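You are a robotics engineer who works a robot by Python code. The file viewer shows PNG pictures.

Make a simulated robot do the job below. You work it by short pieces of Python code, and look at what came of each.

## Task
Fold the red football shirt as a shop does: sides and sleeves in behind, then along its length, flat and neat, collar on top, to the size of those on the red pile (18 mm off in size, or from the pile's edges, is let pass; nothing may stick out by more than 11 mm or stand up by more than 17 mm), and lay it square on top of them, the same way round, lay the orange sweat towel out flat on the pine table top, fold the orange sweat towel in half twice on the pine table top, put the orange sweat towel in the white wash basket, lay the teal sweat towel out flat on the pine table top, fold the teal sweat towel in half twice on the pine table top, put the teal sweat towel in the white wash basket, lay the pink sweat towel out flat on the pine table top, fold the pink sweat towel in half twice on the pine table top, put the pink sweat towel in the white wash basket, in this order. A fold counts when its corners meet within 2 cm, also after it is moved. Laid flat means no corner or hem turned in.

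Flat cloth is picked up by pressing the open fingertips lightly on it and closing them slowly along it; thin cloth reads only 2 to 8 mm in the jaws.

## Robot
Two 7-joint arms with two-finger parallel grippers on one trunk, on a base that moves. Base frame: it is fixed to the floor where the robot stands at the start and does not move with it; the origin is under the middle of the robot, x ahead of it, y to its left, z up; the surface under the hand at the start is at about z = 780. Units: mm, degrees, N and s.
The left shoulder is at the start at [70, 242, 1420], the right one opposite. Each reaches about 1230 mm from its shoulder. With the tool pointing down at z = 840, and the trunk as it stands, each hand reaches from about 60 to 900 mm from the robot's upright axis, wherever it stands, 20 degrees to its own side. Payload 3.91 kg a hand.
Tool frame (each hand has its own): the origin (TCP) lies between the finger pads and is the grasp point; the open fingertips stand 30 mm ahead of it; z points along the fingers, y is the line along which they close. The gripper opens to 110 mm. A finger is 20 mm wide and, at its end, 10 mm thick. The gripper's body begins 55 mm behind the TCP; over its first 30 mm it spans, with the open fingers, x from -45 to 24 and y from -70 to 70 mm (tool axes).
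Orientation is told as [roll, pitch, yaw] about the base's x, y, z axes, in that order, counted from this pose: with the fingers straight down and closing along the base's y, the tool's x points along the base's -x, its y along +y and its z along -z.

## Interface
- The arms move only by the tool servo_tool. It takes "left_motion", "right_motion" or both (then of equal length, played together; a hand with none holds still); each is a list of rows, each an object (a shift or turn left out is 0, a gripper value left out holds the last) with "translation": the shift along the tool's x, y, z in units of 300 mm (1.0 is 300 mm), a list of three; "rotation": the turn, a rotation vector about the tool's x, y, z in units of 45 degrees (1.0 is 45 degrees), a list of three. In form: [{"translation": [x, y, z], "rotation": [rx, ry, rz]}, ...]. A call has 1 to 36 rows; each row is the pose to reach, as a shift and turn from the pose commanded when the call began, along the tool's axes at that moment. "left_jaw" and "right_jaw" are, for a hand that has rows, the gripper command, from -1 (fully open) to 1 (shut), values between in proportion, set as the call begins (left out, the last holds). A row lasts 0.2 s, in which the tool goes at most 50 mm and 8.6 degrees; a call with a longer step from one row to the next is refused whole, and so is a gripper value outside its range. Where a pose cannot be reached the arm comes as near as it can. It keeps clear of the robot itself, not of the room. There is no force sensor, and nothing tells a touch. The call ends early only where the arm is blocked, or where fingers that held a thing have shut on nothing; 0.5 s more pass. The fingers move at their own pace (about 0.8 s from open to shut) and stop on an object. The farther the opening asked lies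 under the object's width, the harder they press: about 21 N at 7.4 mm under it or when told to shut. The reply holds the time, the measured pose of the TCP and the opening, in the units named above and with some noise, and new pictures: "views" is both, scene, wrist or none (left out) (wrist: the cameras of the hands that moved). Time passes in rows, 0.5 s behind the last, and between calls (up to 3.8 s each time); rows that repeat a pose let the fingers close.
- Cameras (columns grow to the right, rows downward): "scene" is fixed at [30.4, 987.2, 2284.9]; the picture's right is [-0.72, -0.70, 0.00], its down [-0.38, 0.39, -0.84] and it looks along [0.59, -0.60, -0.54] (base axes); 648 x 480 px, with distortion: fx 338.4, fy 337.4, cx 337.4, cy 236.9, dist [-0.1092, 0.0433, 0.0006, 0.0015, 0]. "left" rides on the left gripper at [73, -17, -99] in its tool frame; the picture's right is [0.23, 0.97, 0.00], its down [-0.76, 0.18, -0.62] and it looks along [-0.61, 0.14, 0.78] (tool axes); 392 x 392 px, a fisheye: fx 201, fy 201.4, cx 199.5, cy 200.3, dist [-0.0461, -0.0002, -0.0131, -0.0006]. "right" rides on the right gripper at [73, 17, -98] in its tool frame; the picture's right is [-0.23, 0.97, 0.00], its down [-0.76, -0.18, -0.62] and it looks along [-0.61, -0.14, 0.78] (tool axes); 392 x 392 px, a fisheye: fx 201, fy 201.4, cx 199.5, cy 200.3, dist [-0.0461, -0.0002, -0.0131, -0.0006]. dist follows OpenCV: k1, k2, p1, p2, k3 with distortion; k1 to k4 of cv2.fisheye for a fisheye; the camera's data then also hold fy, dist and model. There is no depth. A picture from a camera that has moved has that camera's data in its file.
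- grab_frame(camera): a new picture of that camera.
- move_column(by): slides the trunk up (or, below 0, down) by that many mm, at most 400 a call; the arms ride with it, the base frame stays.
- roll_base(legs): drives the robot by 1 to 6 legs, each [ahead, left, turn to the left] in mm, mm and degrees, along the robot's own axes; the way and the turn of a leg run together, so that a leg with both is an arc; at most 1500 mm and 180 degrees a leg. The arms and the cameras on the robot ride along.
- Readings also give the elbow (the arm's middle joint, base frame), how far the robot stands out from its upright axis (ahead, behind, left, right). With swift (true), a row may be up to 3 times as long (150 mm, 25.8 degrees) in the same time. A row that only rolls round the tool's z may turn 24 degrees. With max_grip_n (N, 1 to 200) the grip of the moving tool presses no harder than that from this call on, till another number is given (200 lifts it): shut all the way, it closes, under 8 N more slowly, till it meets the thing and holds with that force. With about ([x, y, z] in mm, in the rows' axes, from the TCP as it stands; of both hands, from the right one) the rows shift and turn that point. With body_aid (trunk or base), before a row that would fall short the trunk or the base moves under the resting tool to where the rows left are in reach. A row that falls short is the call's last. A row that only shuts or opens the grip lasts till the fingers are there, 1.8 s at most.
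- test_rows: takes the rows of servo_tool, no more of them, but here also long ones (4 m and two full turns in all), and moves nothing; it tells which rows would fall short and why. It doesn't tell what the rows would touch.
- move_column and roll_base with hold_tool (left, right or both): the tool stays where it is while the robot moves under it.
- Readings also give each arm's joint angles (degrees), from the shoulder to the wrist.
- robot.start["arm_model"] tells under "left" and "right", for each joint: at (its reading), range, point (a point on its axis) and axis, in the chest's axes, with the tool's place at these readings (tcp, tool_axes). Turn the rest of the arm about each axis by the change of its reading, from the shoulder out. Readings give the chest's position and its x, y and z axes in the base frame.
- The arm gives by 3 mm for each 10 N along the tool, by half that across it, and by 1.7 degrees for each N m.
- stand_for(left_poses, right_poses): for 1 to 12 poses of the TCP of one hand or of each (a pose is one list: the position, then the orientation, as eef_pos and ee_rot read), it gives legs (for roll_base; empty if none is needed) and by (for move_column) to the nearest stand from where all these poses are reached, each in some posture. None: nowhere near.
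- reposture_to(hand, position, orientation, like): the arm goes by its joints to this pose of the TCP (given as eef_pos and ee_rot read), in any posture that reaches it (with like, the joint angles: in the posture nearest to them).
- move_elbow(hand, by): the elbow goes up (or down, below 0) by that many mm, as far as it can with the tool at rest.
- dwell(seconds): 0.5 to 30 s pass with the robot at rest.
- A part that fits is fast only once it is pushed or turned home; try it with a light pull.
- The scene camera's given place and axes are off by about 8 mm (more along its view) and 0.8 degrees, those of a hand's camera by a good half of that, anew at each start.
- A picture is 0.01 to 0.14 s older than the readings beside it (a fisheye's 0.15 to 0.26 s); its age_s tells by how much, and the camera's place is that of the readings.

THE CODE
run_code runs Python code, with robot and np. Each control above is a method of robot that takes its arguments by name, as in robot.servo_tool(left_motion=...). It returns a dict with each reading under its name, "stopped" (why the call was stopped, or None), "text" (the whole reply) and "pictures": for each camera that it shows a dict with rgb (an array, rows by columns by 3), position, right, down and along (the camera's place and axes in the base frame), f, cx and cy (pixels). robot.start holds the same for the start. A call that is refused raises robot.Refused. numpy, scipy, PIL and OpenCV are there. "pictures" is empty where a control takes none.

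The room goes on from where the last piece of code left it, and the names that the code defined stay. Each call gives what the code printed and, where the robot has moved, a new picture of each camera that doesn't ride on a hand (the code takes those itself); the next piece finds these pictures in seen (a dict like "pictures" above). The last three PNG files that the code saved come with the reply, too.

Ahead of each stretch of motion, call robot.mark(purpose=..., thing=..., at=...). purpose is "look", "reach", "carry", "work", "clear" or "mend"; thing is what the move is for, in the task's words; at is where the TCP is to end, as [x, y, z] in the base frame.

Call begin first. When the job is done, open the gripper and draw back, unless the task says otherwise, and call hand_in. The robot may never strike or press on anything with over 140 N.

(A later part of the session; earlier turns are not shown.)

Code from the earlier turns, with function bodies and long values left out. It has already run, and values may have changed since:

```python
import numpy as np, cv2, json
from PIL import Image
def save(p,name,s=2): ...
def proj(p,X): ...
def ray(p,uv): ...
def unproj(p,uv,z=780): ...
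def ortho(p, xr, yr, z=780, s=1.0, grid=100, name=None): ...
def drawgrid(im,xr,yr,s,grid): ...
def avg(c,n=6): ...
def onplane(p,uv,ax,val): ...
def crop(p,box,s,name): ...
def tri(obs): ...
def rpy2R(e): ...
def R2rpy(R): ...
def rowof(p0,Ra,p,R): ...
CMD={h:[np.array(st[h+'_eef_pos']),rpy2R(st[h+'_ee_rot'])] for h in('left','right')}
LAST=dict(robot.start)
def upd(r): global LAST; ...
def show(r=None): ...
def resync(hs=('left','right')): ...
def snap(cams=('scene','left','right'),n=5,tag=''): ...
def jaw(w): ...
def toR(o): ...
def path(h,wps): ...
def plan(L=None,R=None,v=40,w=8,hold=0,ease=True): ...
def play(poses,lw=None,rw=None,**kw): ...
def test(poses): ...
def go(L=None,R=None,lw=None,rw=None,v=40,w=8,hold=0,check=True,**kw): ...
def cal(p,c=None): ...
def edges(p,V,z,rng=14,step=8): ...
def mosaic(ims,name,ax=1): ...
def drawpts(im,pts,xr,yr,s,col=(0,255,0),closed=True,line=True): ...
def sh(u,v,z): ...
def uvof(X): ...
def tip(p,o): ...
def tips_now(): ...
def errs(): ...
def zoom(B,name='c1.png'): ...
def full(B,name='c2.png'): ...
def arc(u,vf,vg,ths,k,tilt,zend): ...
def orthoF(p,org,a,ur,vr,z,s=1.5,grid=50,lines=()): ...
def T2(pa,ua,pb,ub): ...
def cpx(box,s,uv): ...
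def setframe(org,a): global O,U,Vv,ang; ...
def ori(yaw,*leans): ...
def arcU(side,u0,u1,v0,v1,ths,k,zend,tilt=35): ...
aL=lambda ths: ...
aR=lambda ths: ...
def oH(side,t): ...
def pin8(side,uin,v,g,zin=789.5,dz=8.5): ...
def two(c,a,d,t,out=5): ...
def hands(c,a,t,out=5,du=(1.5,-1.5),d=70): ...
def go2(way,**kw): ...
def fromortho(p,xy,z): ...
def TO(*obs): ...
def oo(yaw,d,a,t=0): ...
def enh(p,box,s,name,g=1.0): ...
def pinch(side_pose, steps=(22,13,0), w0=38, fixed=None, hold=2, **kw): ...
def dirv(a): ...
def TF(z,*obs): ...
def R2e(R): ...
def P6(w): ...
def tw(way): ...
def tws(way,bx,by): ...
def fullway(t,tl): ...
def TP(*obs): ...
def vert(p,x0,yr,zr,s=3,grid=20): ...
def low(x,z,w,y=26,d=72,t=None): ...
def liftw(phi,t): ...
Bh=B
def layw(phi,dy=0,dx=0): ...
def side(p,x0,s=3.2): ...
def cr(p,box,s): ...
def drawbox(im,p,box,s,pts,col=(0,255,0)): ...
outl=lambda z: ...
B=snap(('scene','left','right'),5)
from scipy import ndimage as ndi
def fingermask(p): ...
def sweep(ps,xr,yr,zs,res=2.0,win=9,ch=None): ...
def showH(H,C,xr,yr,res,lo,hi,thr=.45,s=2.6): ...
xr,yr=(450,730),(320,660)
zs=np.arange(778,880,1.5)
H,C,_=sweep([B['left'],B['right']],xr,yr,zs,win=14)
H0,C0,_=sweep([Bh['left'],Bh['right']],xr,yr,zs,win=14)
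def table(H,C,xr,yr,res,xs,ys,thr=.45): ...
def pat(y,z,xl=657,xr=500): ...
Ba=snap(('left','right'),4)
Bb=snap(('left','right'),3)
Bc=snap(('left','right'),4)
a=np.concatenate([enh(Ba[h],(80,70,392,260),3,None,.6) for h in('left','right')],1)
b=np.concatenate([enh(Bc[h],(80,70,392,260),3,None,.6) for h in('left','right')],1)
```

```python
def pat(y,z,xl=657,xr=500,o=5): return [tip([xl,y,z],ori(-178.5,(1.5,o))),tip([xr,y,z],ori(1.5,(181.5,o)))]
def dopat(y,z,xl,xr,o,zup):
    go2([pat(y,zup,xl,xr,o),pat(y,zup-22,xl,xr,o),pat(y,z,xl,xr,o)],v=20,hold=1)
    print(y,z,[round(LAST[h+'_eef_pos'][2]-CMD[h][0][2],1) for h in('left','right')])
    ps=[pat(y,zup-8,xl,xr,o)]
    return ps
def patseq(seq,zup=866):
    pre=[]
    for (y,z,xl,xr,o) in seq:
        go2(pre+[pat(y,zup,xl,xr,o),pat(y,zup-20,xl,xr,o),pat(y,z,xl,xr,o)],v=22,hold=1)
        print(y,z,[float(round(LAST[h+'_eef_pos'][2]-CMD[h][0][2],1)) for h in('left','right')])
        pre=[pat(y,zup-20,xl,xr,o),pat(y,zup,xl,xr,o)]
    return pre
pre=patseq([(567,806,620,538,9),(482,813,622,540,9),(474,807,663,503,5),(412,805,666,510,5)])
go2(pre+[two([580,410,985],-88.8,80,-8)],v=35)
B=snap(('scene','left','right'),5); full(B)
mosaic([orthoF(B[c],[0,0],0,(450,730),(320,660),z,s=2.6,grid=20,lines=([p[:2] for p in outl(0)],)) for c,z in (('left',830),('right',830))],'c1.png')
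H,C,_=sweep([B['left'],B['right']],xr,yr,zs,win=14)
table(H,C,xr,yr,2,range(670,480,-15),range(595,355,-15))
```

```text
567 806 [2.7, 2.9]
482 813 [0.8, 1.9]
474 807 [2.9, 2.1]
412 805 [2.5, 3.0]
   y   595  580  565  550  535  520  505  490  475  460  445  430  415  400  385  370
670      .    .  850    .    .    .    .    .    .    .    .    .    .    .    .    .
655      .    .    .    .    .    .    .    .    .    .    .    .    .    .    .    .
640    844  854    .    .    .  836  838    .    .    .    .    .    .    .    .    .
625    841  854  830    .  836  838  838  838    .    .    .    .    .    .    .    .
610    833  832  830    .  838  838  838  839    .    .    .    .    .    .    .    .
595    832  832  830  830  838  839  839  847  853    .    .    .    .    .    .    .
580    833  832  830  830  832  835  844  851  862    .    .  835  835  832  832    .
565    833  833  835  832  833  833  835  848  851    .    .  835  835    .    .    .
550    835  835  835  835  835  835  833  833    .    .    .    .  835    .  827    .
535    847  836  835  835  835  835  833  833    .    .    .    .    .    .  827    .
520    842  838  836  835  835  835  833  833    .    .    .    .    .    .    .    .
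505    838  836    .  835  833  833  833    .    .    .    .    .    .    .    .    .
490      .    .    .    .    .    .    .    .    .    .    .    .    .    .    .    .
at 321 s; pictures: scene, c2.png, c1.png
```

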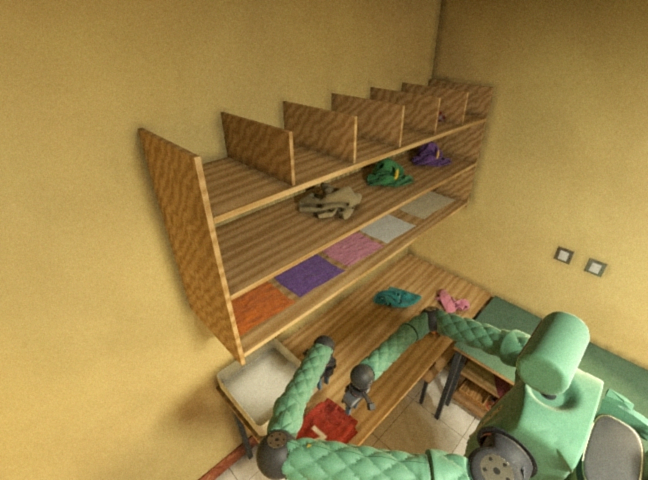

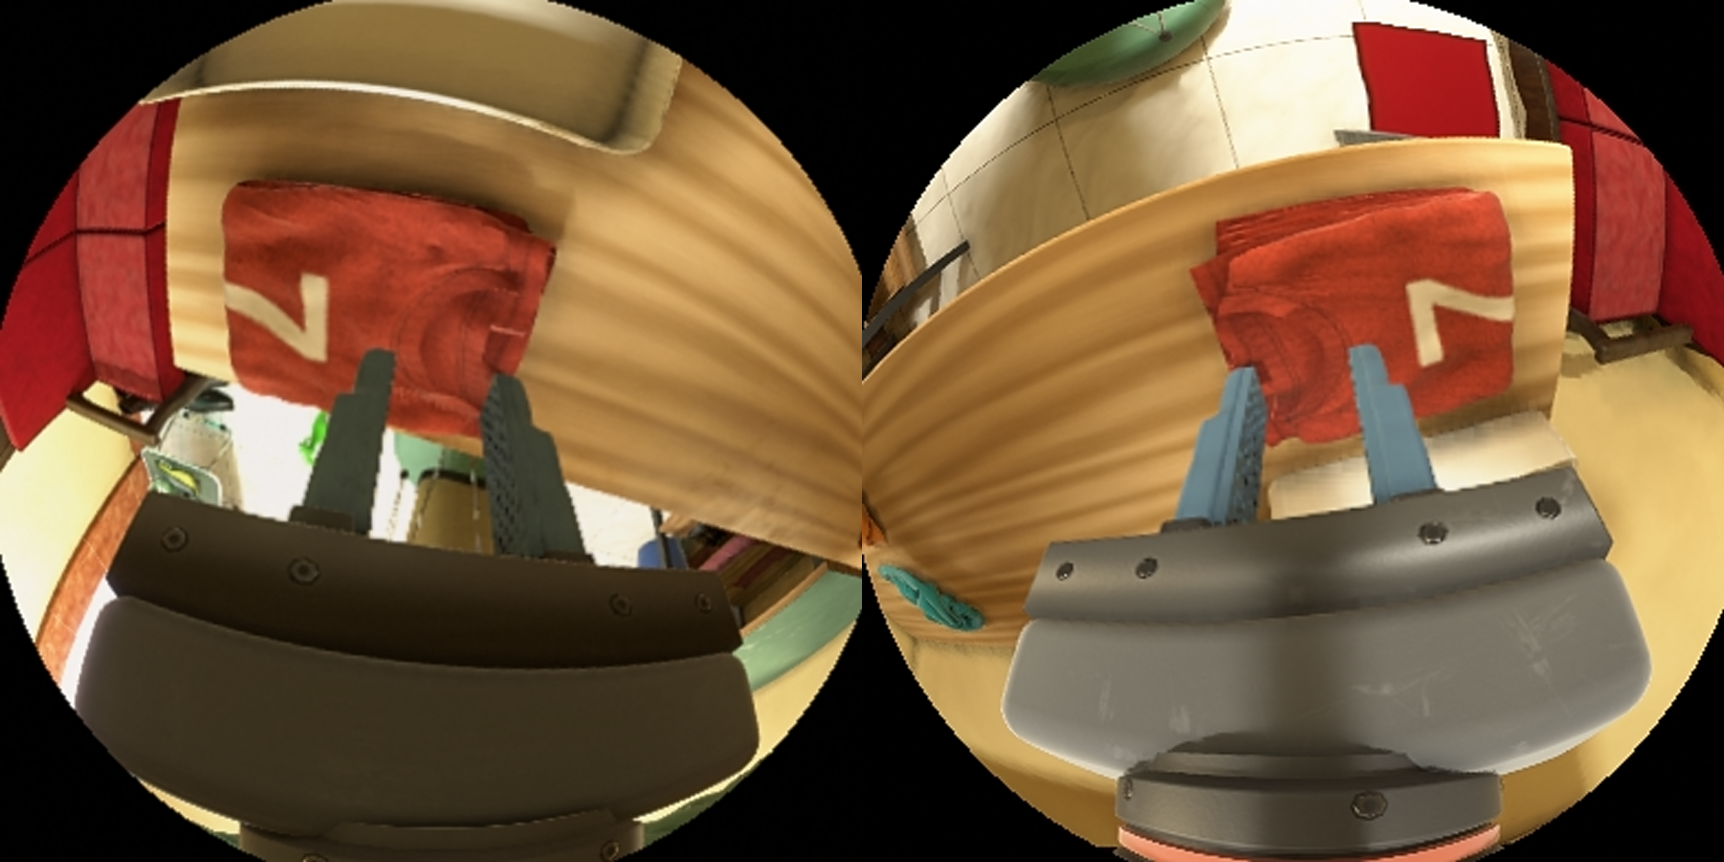

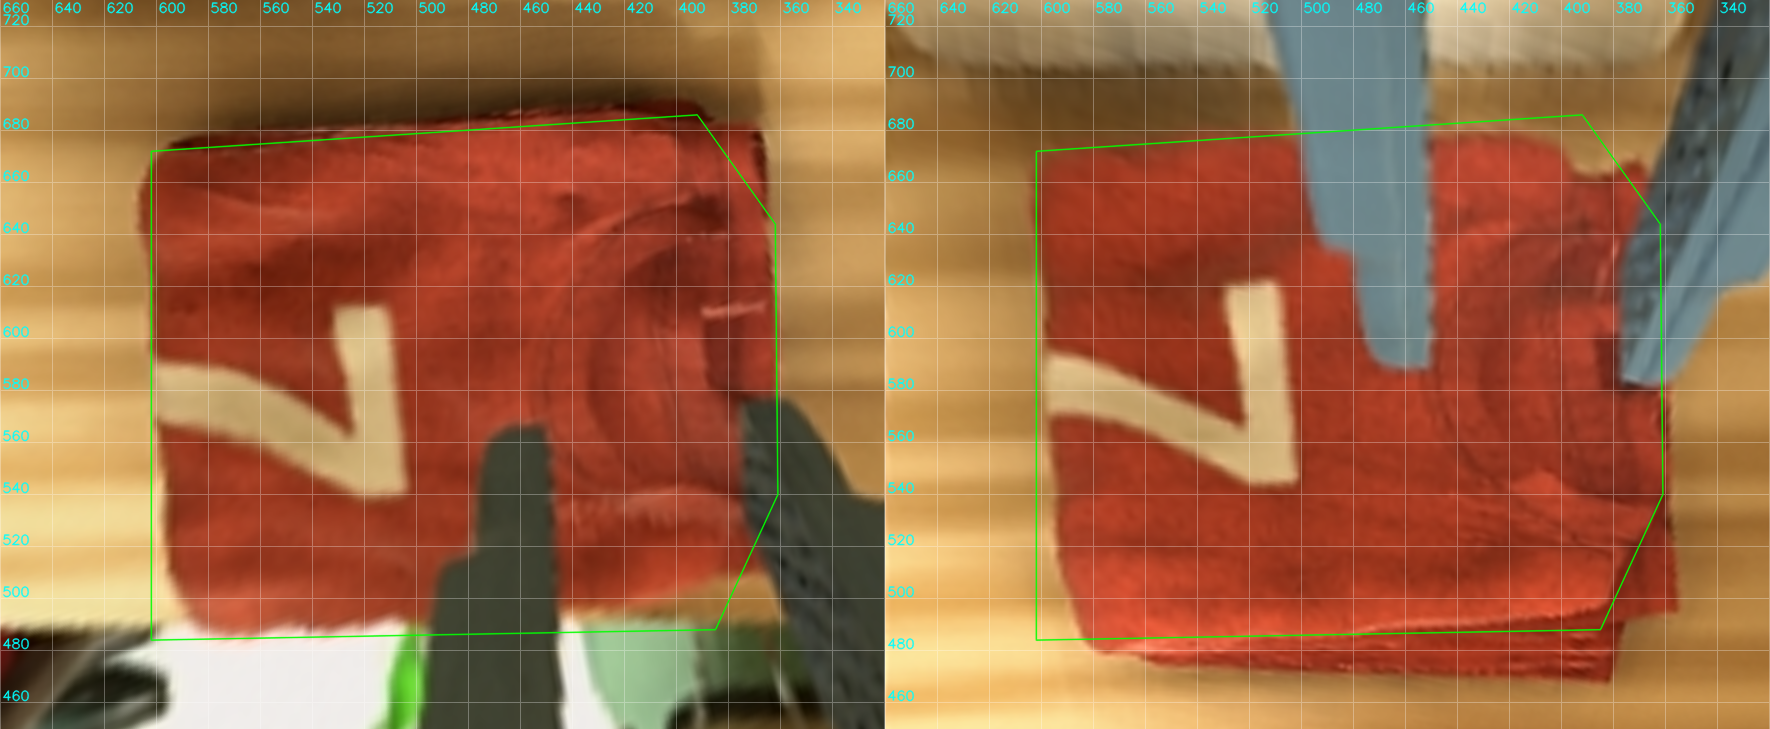

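```python
Bv2=B
robot.mark(purpose='work',thing='red football shirt, shoulders over the hem',at=[587,385,860])
go2([pat(372,905,655,516)],lw=30,rw=30,v=35)
Ba=snap(('left','right'),5)
go2([pat(392,858,655,516)],v=25)
Bb=snap(('left','right'),5)
a=np.concatenate([enh(Ba[h],(110,90,290,240),5,None,.8) for h in('left','right')],1)
b=np.concatenate([enh(Bb[h],(110,90,290,240),5,None,.8) for h in('left','right')],1)
mosaic([a,b],'c1.png',0)
```

```text
at 324 s; pictures: scene, c1.png
```

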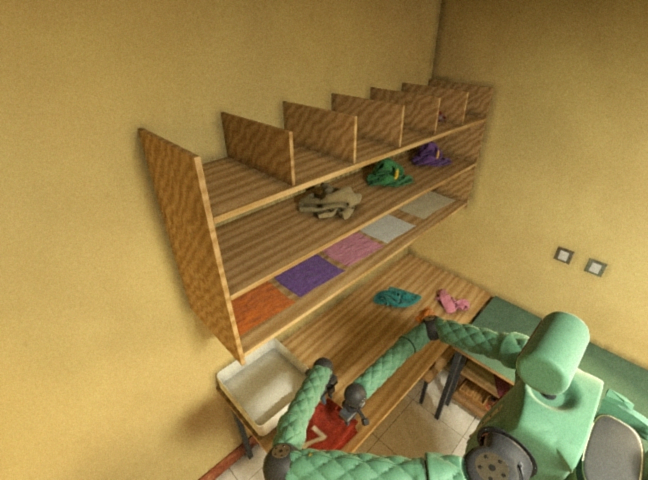

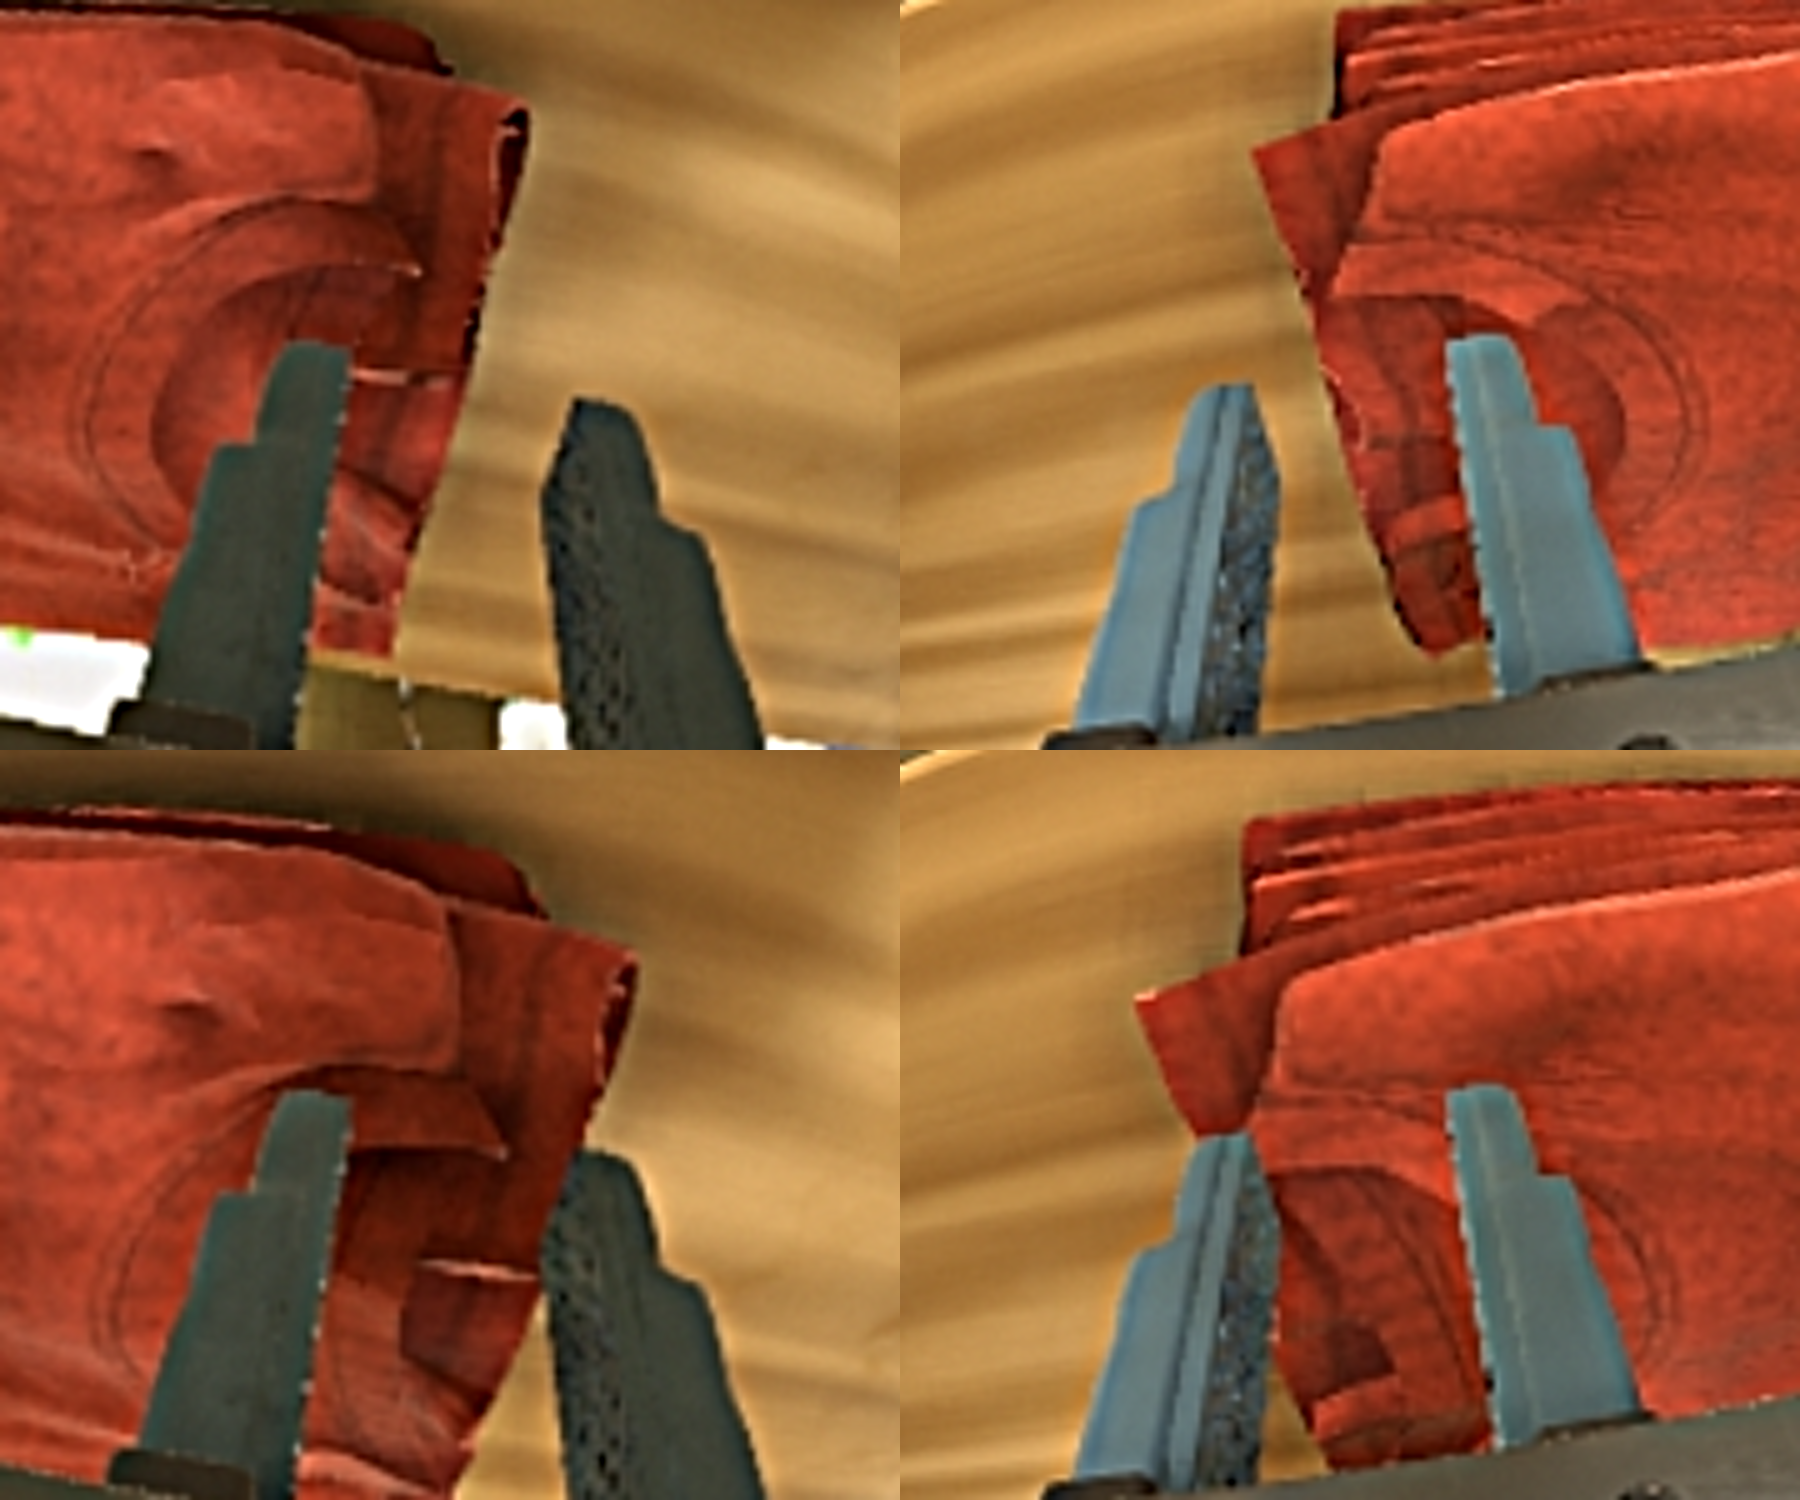

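```python
def E(p,x,y): return (p,(x+110*5,y+90*5),5)
aL,aR,bL,bR=Ba['left'],Ba['right'],Bb['left'],Bb['right']
print('hem far',TP(E(aL,528,108),E(bL,636,210),E(aR,535,658)))
print('shoulder far',TP(E(aL,368,78),E(bL,447,158)))
print('neck far',TP(E(aL,420,272),E(bL,505,408),E(aR,492,518),E(bR,415,655)))
print('seam far',TP(E(aL,372,200),E(bL,455,320)))
print('hem near',TP(E(aR,353,152),E(bR,235,248),E(aL,392,655)))
print('shoulder near',TP(E(aR,485,133),E(bR,383,225)))
print('neck near',TP(E(aR,432,294),E(aL,392,530)))
xr2,yr2=(470,700),(340,500)
H,C,_=sweep([aL,bL,aR,bR,Bv2['left'],Bv2['right']],xr2,yr2,np.arange(805,855,1.),res=1.0,win=12)
table(H,C,xr2,yr2,1,range(680,485,-10),range(490,350,-10),thr=.3)
mosaic([showH(H,C,xr2,yr2,1,810,850,thr=.25,s=4),orthoF(bL,[0,0],0,xr2,yr2,828,s=4,grid=20),orthoF(bR,[0,0],0,xr2,yr2,828,s=4,grid=20)],'c1.png')
```

```text
hem far (array([679.7, 368.1, 820.1]), np.float64(2.6))
shoulder far (array([668.9, 400.1, 790.2]), np.float64(0.5))
neck far (array([626.4, 369.8, 808.4]), np.float64(6.0))
seam far (array([647.7, 392.1, 816.2]), np.float64(0.2))
hem near (array([500.5, 354. , 816.3]), np.float64(1.2))
shoulder near (array([503.8, 383. , 812.3]), np.float64(1.3))
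neck near (array([546.5, 364.1, 809.9]), np.float64(0.7))
   y   490  480  470  460  450  440  430  420  410  400  390  380  370  360
680    819  818  810  810  818  819  819  818  817  817  807    .  817  816
670    813  834  833  832  831  830  830  826  823  820  807  815  816  815
660    833  833  832  832  827  826  826  824  824  823    .  822  817  805
650    824  833  832  832  827  826  827  824  823  823  816  830  805  806
640    835  833  832  832  831  831  829  824  824  826  816    .    .  842
630    837  835  828  828  832  830  820  841  825  826    .    .  823  842
620    835  824  828  828  833  830  829  822  824  821    .    .  820  823
610      .  824  827  827  833  831  829  828  828  825    .  825    .  822
600    848  824  829  825  824  825  828  828  816  838  824  824  824  840
590    846  829  829  832  829  829  828  828  829  831  831  823  819  808
580    844    .    .  838  838  836  835  834    .  818  830  831  814  809
570    842    .    .  836  837  836  834  834    .  818    .  822  818    .
560    840  833    .  831    .  834  834  834    .    .    .    .    .  805
550    836  834  833  832  832  833  833  834  835  820  825    .  854  854
540      .    .  822    .    .  833    .  847  835  826  826    .  844  843
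530    836  823  822  822    .    .    .  850  850    .    .    .  844  839
520    835  834  832  832  831  830  829  829  827    .    .  817  824    .
510      .  834  833  835  836  830  830  842  852  854  848  819  822  824
500    834    .  839  836  835    .    .  835  826  826  845  843    .  818
490    831    .    .  829  829    .    .    .    .    .  854  853    .  816
at 324 s; pictures: c1.png
```

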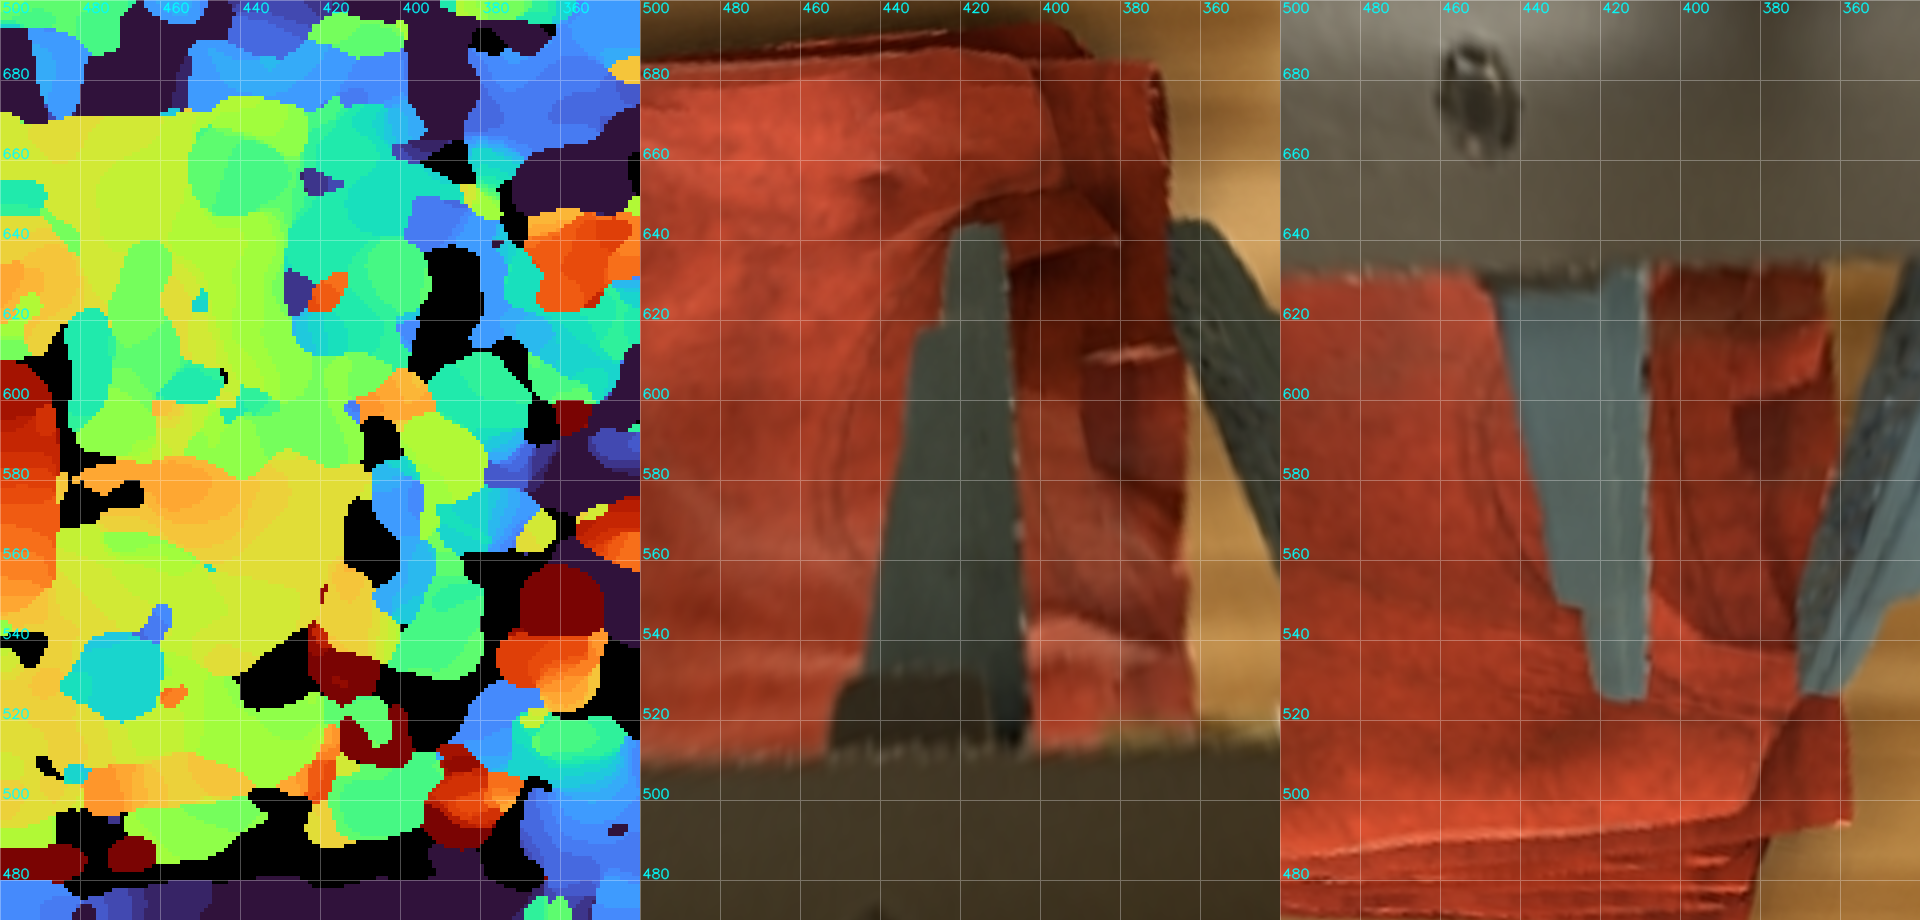

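```python
oPl=ori(-178.5,(1.5,5),(-88.5,13)); oPr=ori(1.5,(181.5,5),(-88.5,13))
pL=np.array([662,405.5,817.]); pR=np.array([513,386.5,816.])
go(L=[tip(pL+[0,0,18],oPl),tip(pL,oPl)],R=[tip(pR+[0,0,18],oPr),tip(pR,oPr)],v=15,hold=1)
B3=snap(('left','right'),3)
fx=np.array([0,np.cos(np.radians(13)),np.sin(np.radians(13))])*0.55
pinch({'left':(pL,oPl),'right':(pR,oPr)},w0=31,steps=(21,13,0),fixed={'left':fx,'right':fx})
print(LAST['left_width'],LAST['right_width'])
gL=CMD['left'][0]+30*oPl[:,2]; gR=CMD['right'][0]+30*oPr[:,2]; print(gL,gR)
go(L=[tip(gL+[0,-6,14],oPl)],R=[tip(gR+[0,-6,14],oPr)],v=8)
B4=snap(('left','right'),4)
a=np.concatenate([enh(B3[h],(110,90,290,240),5,None,.8) for h in('left','right')],1)
b=np.concatenate([enh(B4[h],(110,90,290,240),5,None,.8) for h in('left','right')],1)
mosaic([a,b],'c1.png',0)
```

```text
4.3 3.2
[662.         412.73469773 818.67026158] [513.         393.73469773 817.67026158]
at 329 s; pictures: scene, c1.png
```

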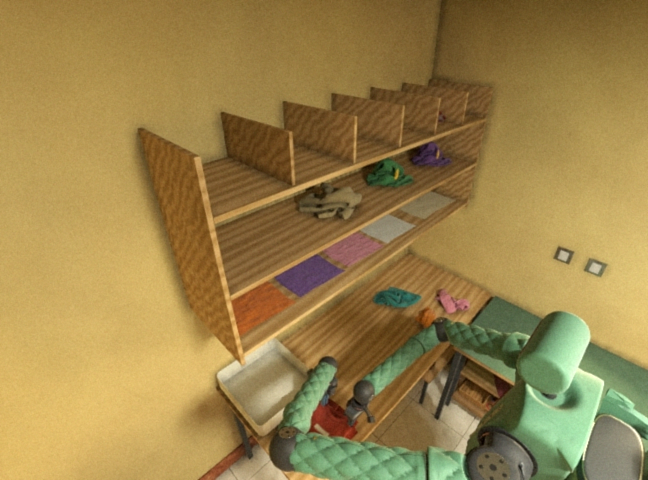

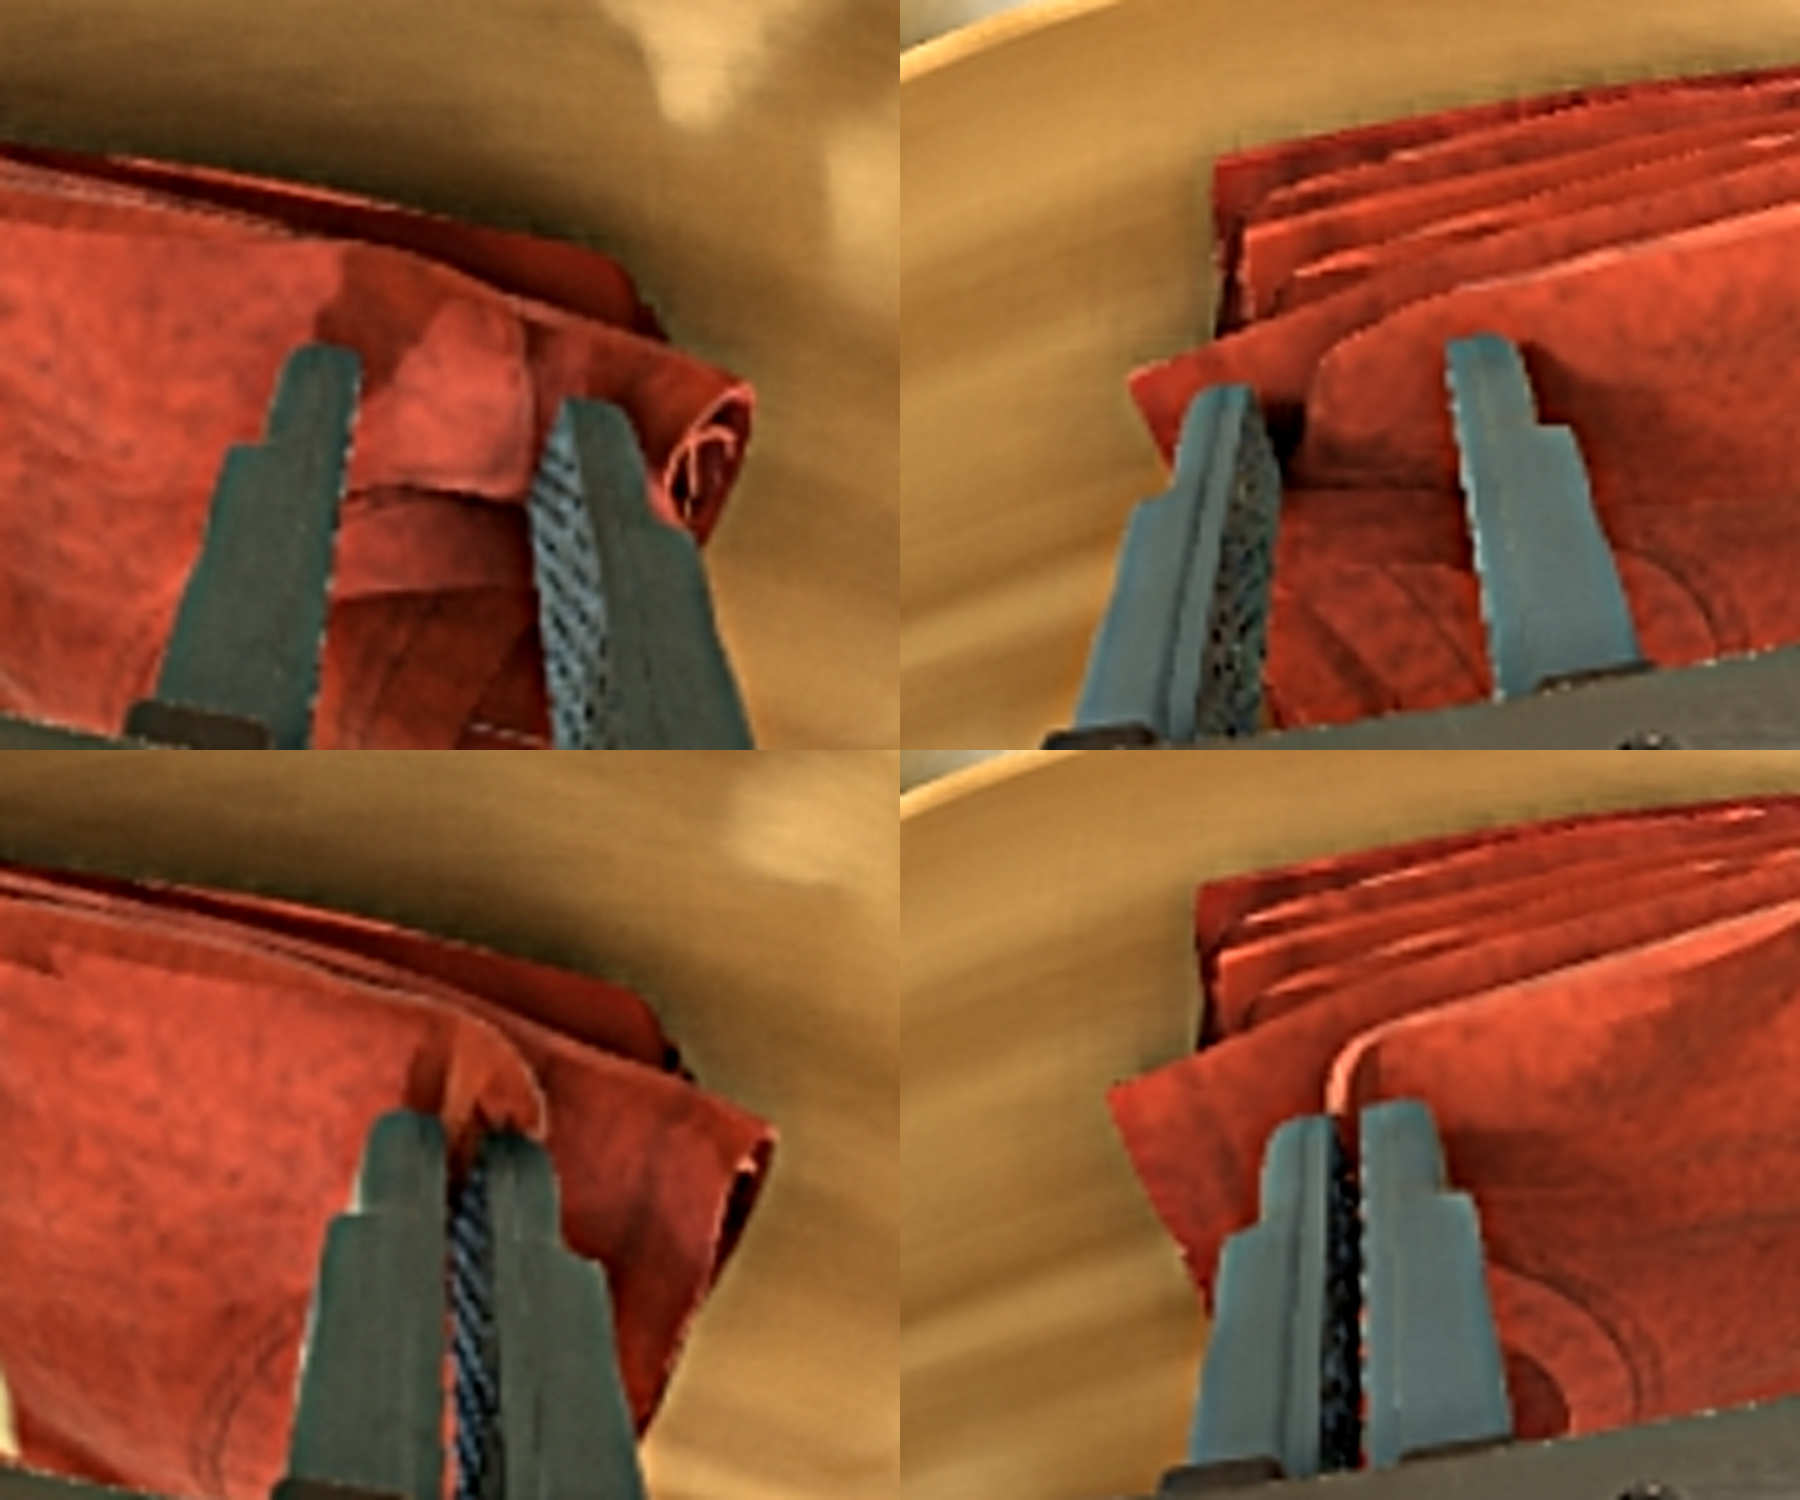

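```python
go(L=[tip(gL+[0.5,-22,15],oPl)],R=[tip(gR+[0.5,-19,15],oPr)],v=6)
B5=snap(('left','right'),4)
def oset(Bs,z=818,s=2.6,xr=(460,710),yr=(330,630)):
    return np.concatenate([np.concatenate([orthoF(b[h],[0,0],0,xr,yr,z,s=s,grid=20) for h in('left','right')],1) for b in Bs],0)
Image.fromarray(oset([B4,B5])).save('c1.png')
```

```text
at 331 s; pictures: scene, c1.png
```

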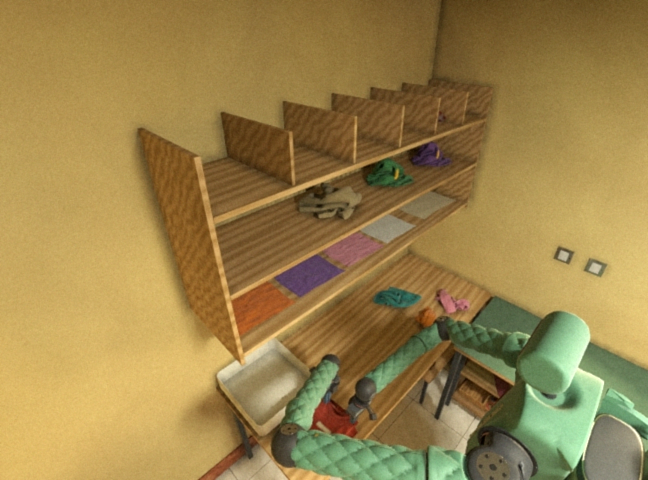

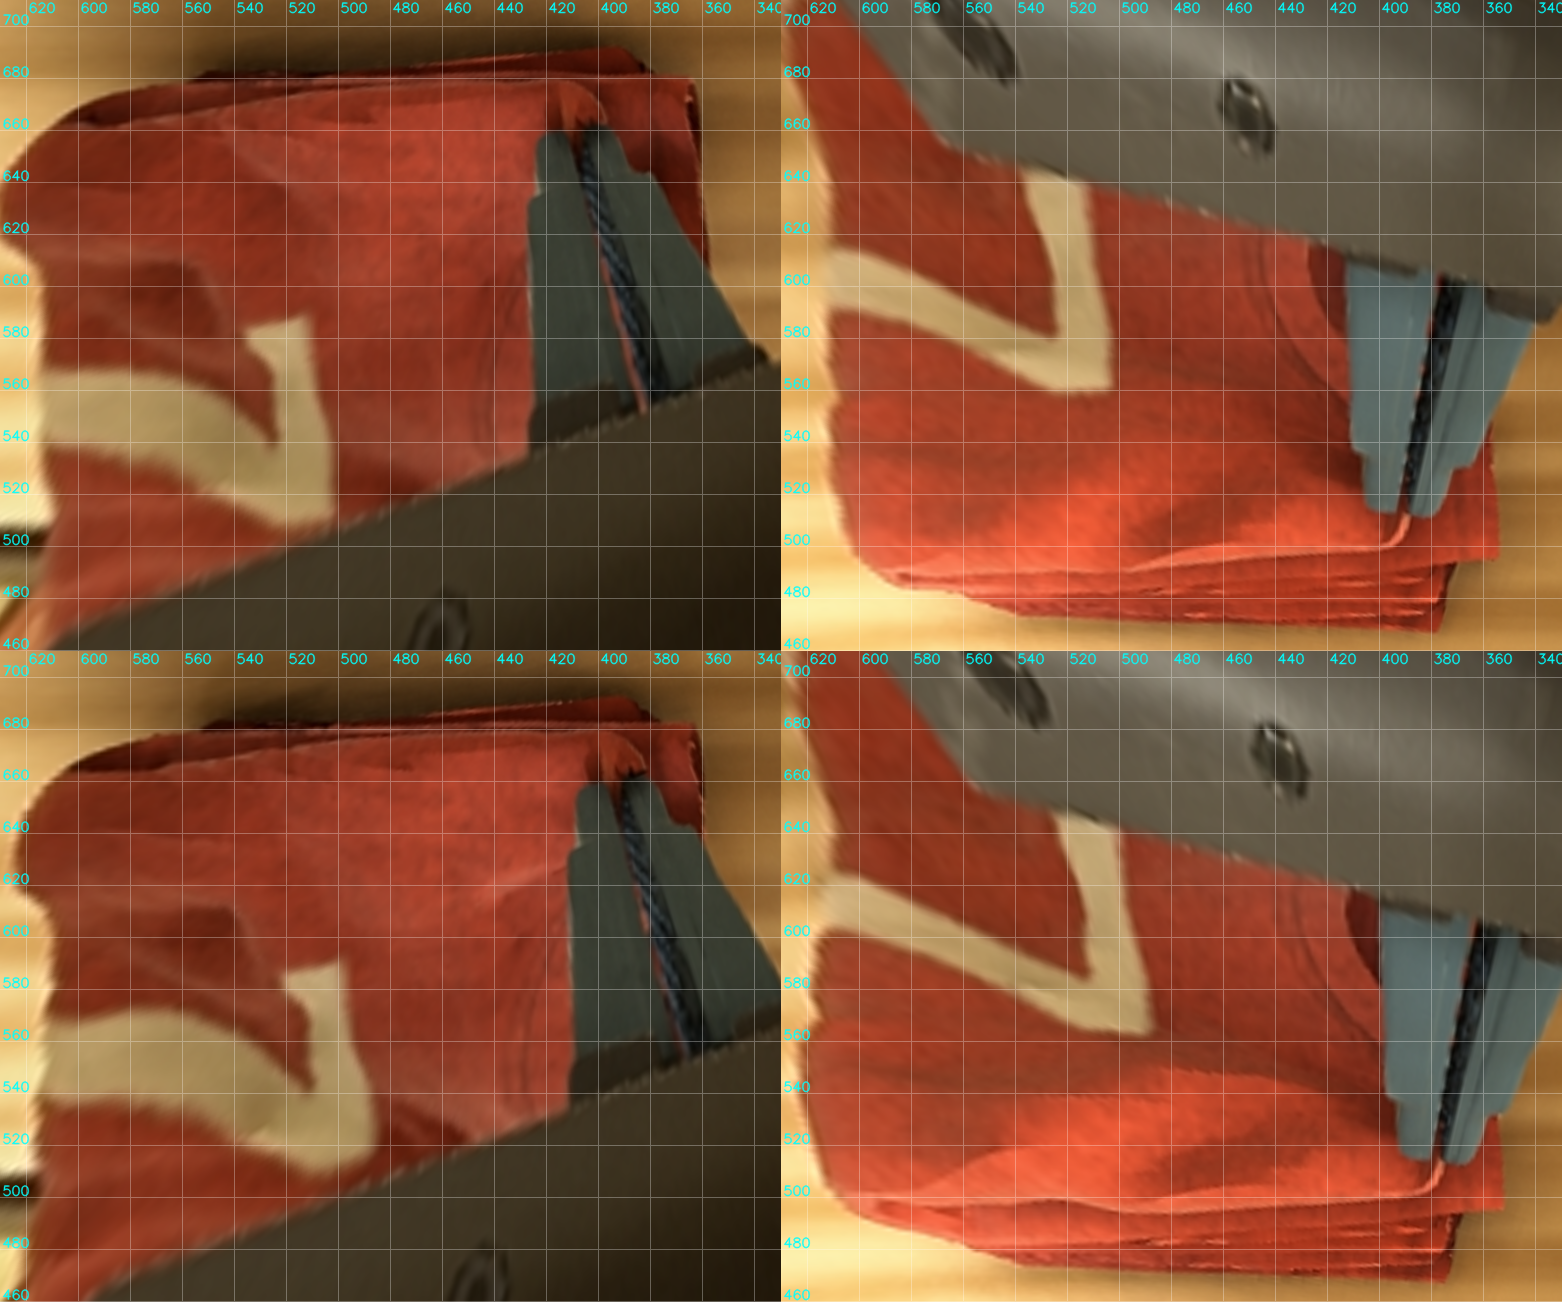

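```python
go(L=[tip(gL+[1,-32,12],oPl)],R=[tip(gR+[0.5,-23,12],oPr)],v=6)
oQl=ori(-178.5,(1.5,5),(-88.5,22)); oQr=ori(1.5,(181.5,5),(-88.5,22))
go(L=[tip(gL+[1,-38,11],oQl),tip(gL+[1,-48,11],oQl),tip(gL+[1,-56,24],oQl),tip([660,385,880],oPl)],
   R=[tip(gR+[0.5,-29,11],oQr),tip(gR+[0.5,-40,11],oQr),tip(gR+[0,-48,24],oQr),tip([514,372,880],oPr)],lw=26,rw=26,v=10)
B6=snap(('left','right'),4)
Image.fromarray(oset([B6],z=822,s=3,yr=(320,630))).save('c1.png')
mosaic([enh(B6[h],(60,70,340,260),3,None,.8) for h in('left','right')],'c2.png')
```

```text
at 335 s; pictures: scene, c1.png, c2.png
```

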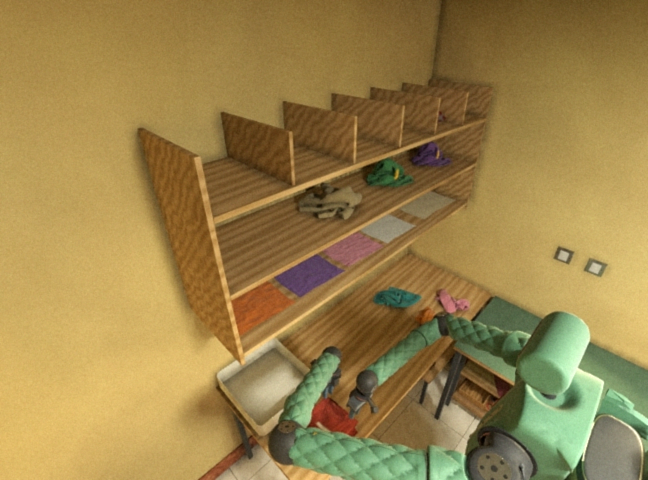

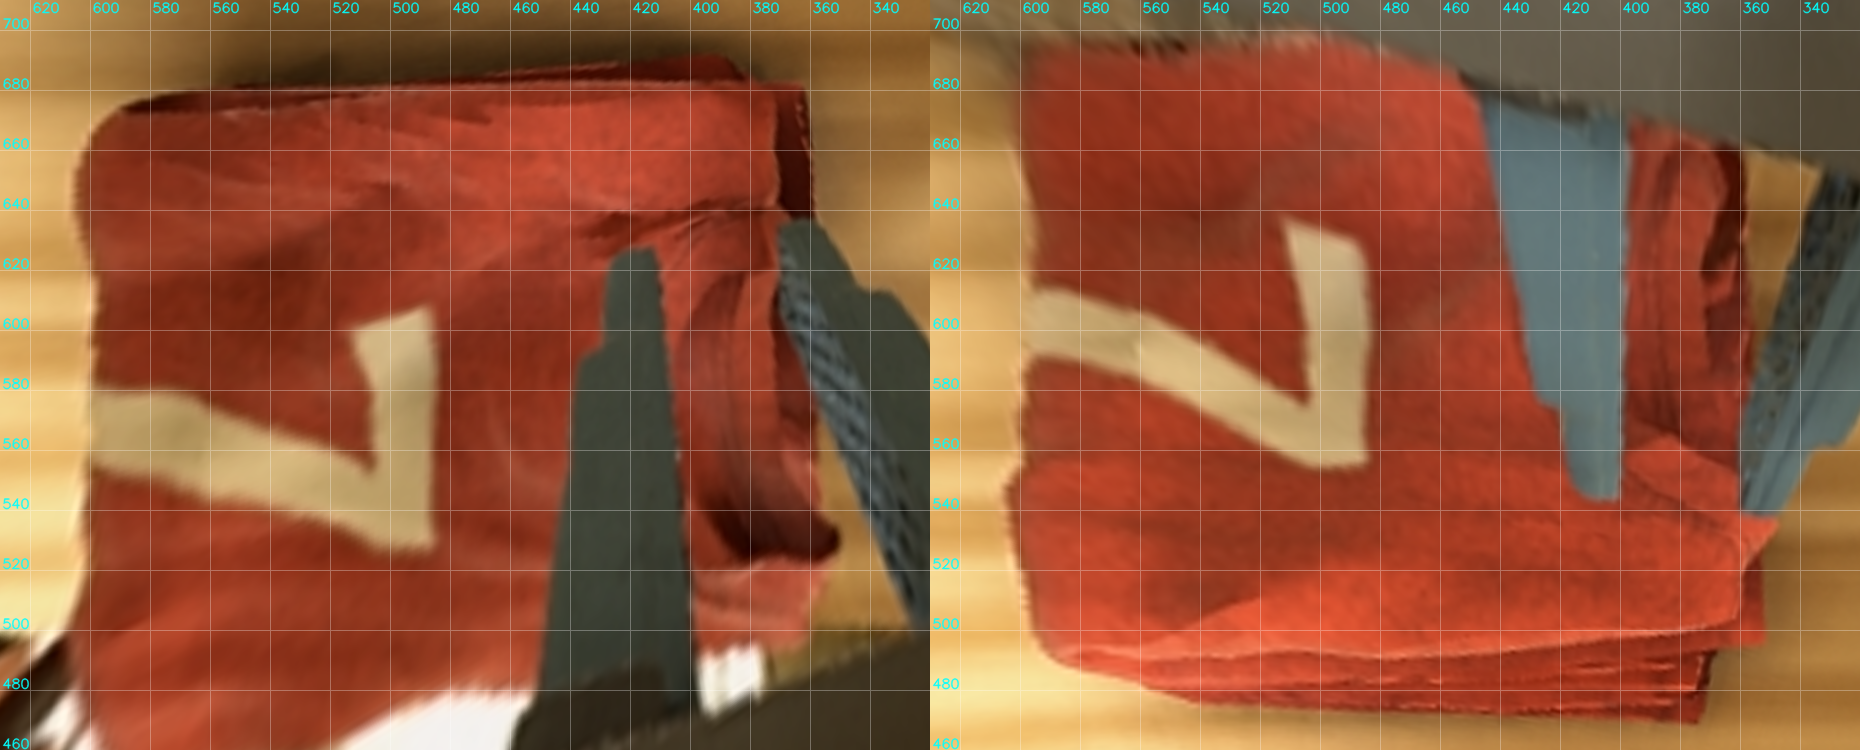

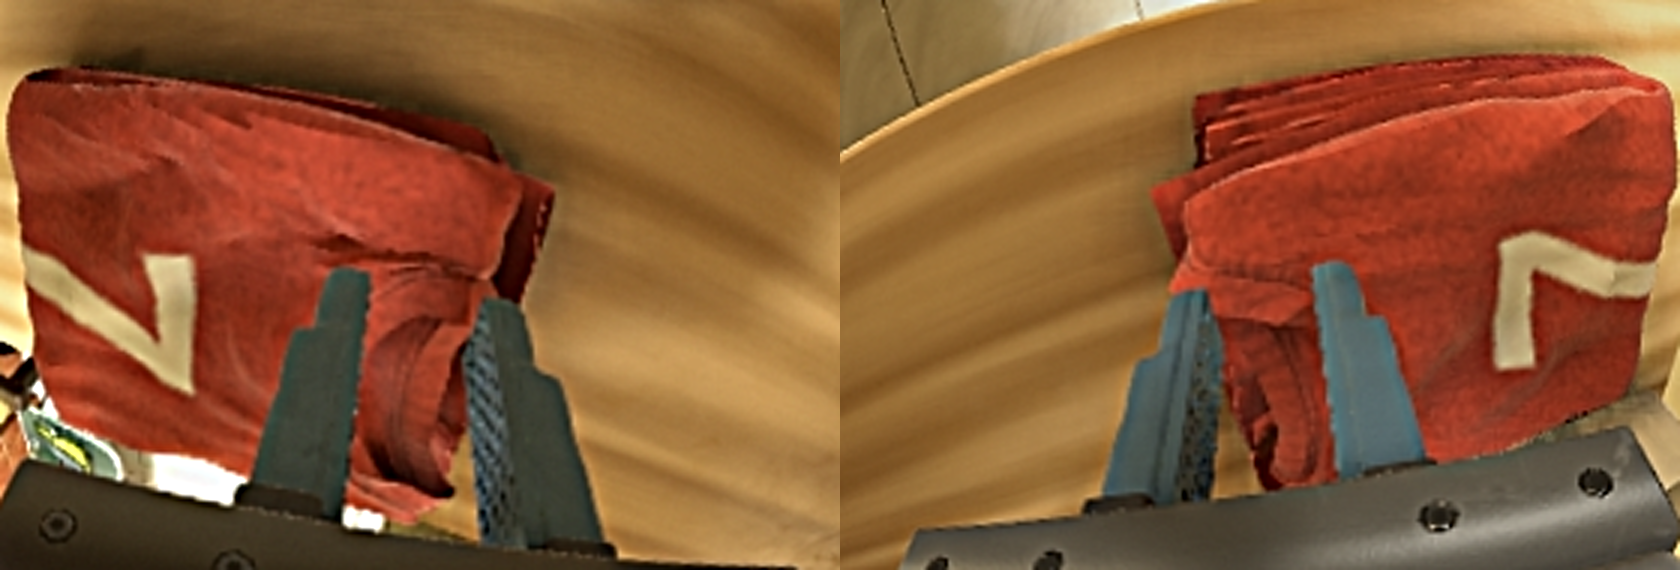

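```python
robot.mark(purpose='work',thing='red football shirt, square on the pile',at=[580,585,850])
def fe(y,z,t,xl=640,xr=516): return [tip([xl,y,z],ori(-178.5,(1.5,5),(91.5,t))),tip([xr,y,z],ori(1.5,(181.5,5),(91.5,t)))]
go2([fe(480,905,0),fe(590,905,14)],lw=34,rw=34,v=35)
Ba=snap(('left','right'),5)
go2([fe(600,862,22)],v=25)
Bb=snap(('left','right'),5); show()
a=np.concatenate([enh(Ba[h],(110,70,290,220),5,None,.8) for h in('left','right')],1)
b=np.concatenate([enh(Bb[h],(110,70,290,220),5,None,.8) for h in('left','right')],1)
mosaic([a,b],'c1.png',0)
Image.fromarray(oset([Ba,Bb],z=820,s=3.2,xr=(460,700),yr=(480,640))).save('c2.png')
```

```text
left [641.5, 611.8, 890.6] [22.1, -4.6, 179.4] w 34.0 cmd [642.3 611.3 889.7] [ 22.1  -4.6 179.6] elb [254.0, 926.0, 1264.0] q [74.0, 60.7, -98.3, 95.4, 102.3, -60.6, -152.7]
right [511.8, 612.1, 890.9] [-21.9, -4.6, 3.2] w 34.3 cmd [513.1 611.1 889.7] [-22.1  -4.6   3.4] elb [439.0, 182.0, 1151.0] q [67.2, -17.1, -96.5, 68.9, 62.9, -104.0, 86.3]
t 338.6 stopped None base [-93.9, 228.3, 0.1] chest [-83.5, 236.4, 1349.8]
at 339 s; pictures: scene, c1.png, c2.png
```

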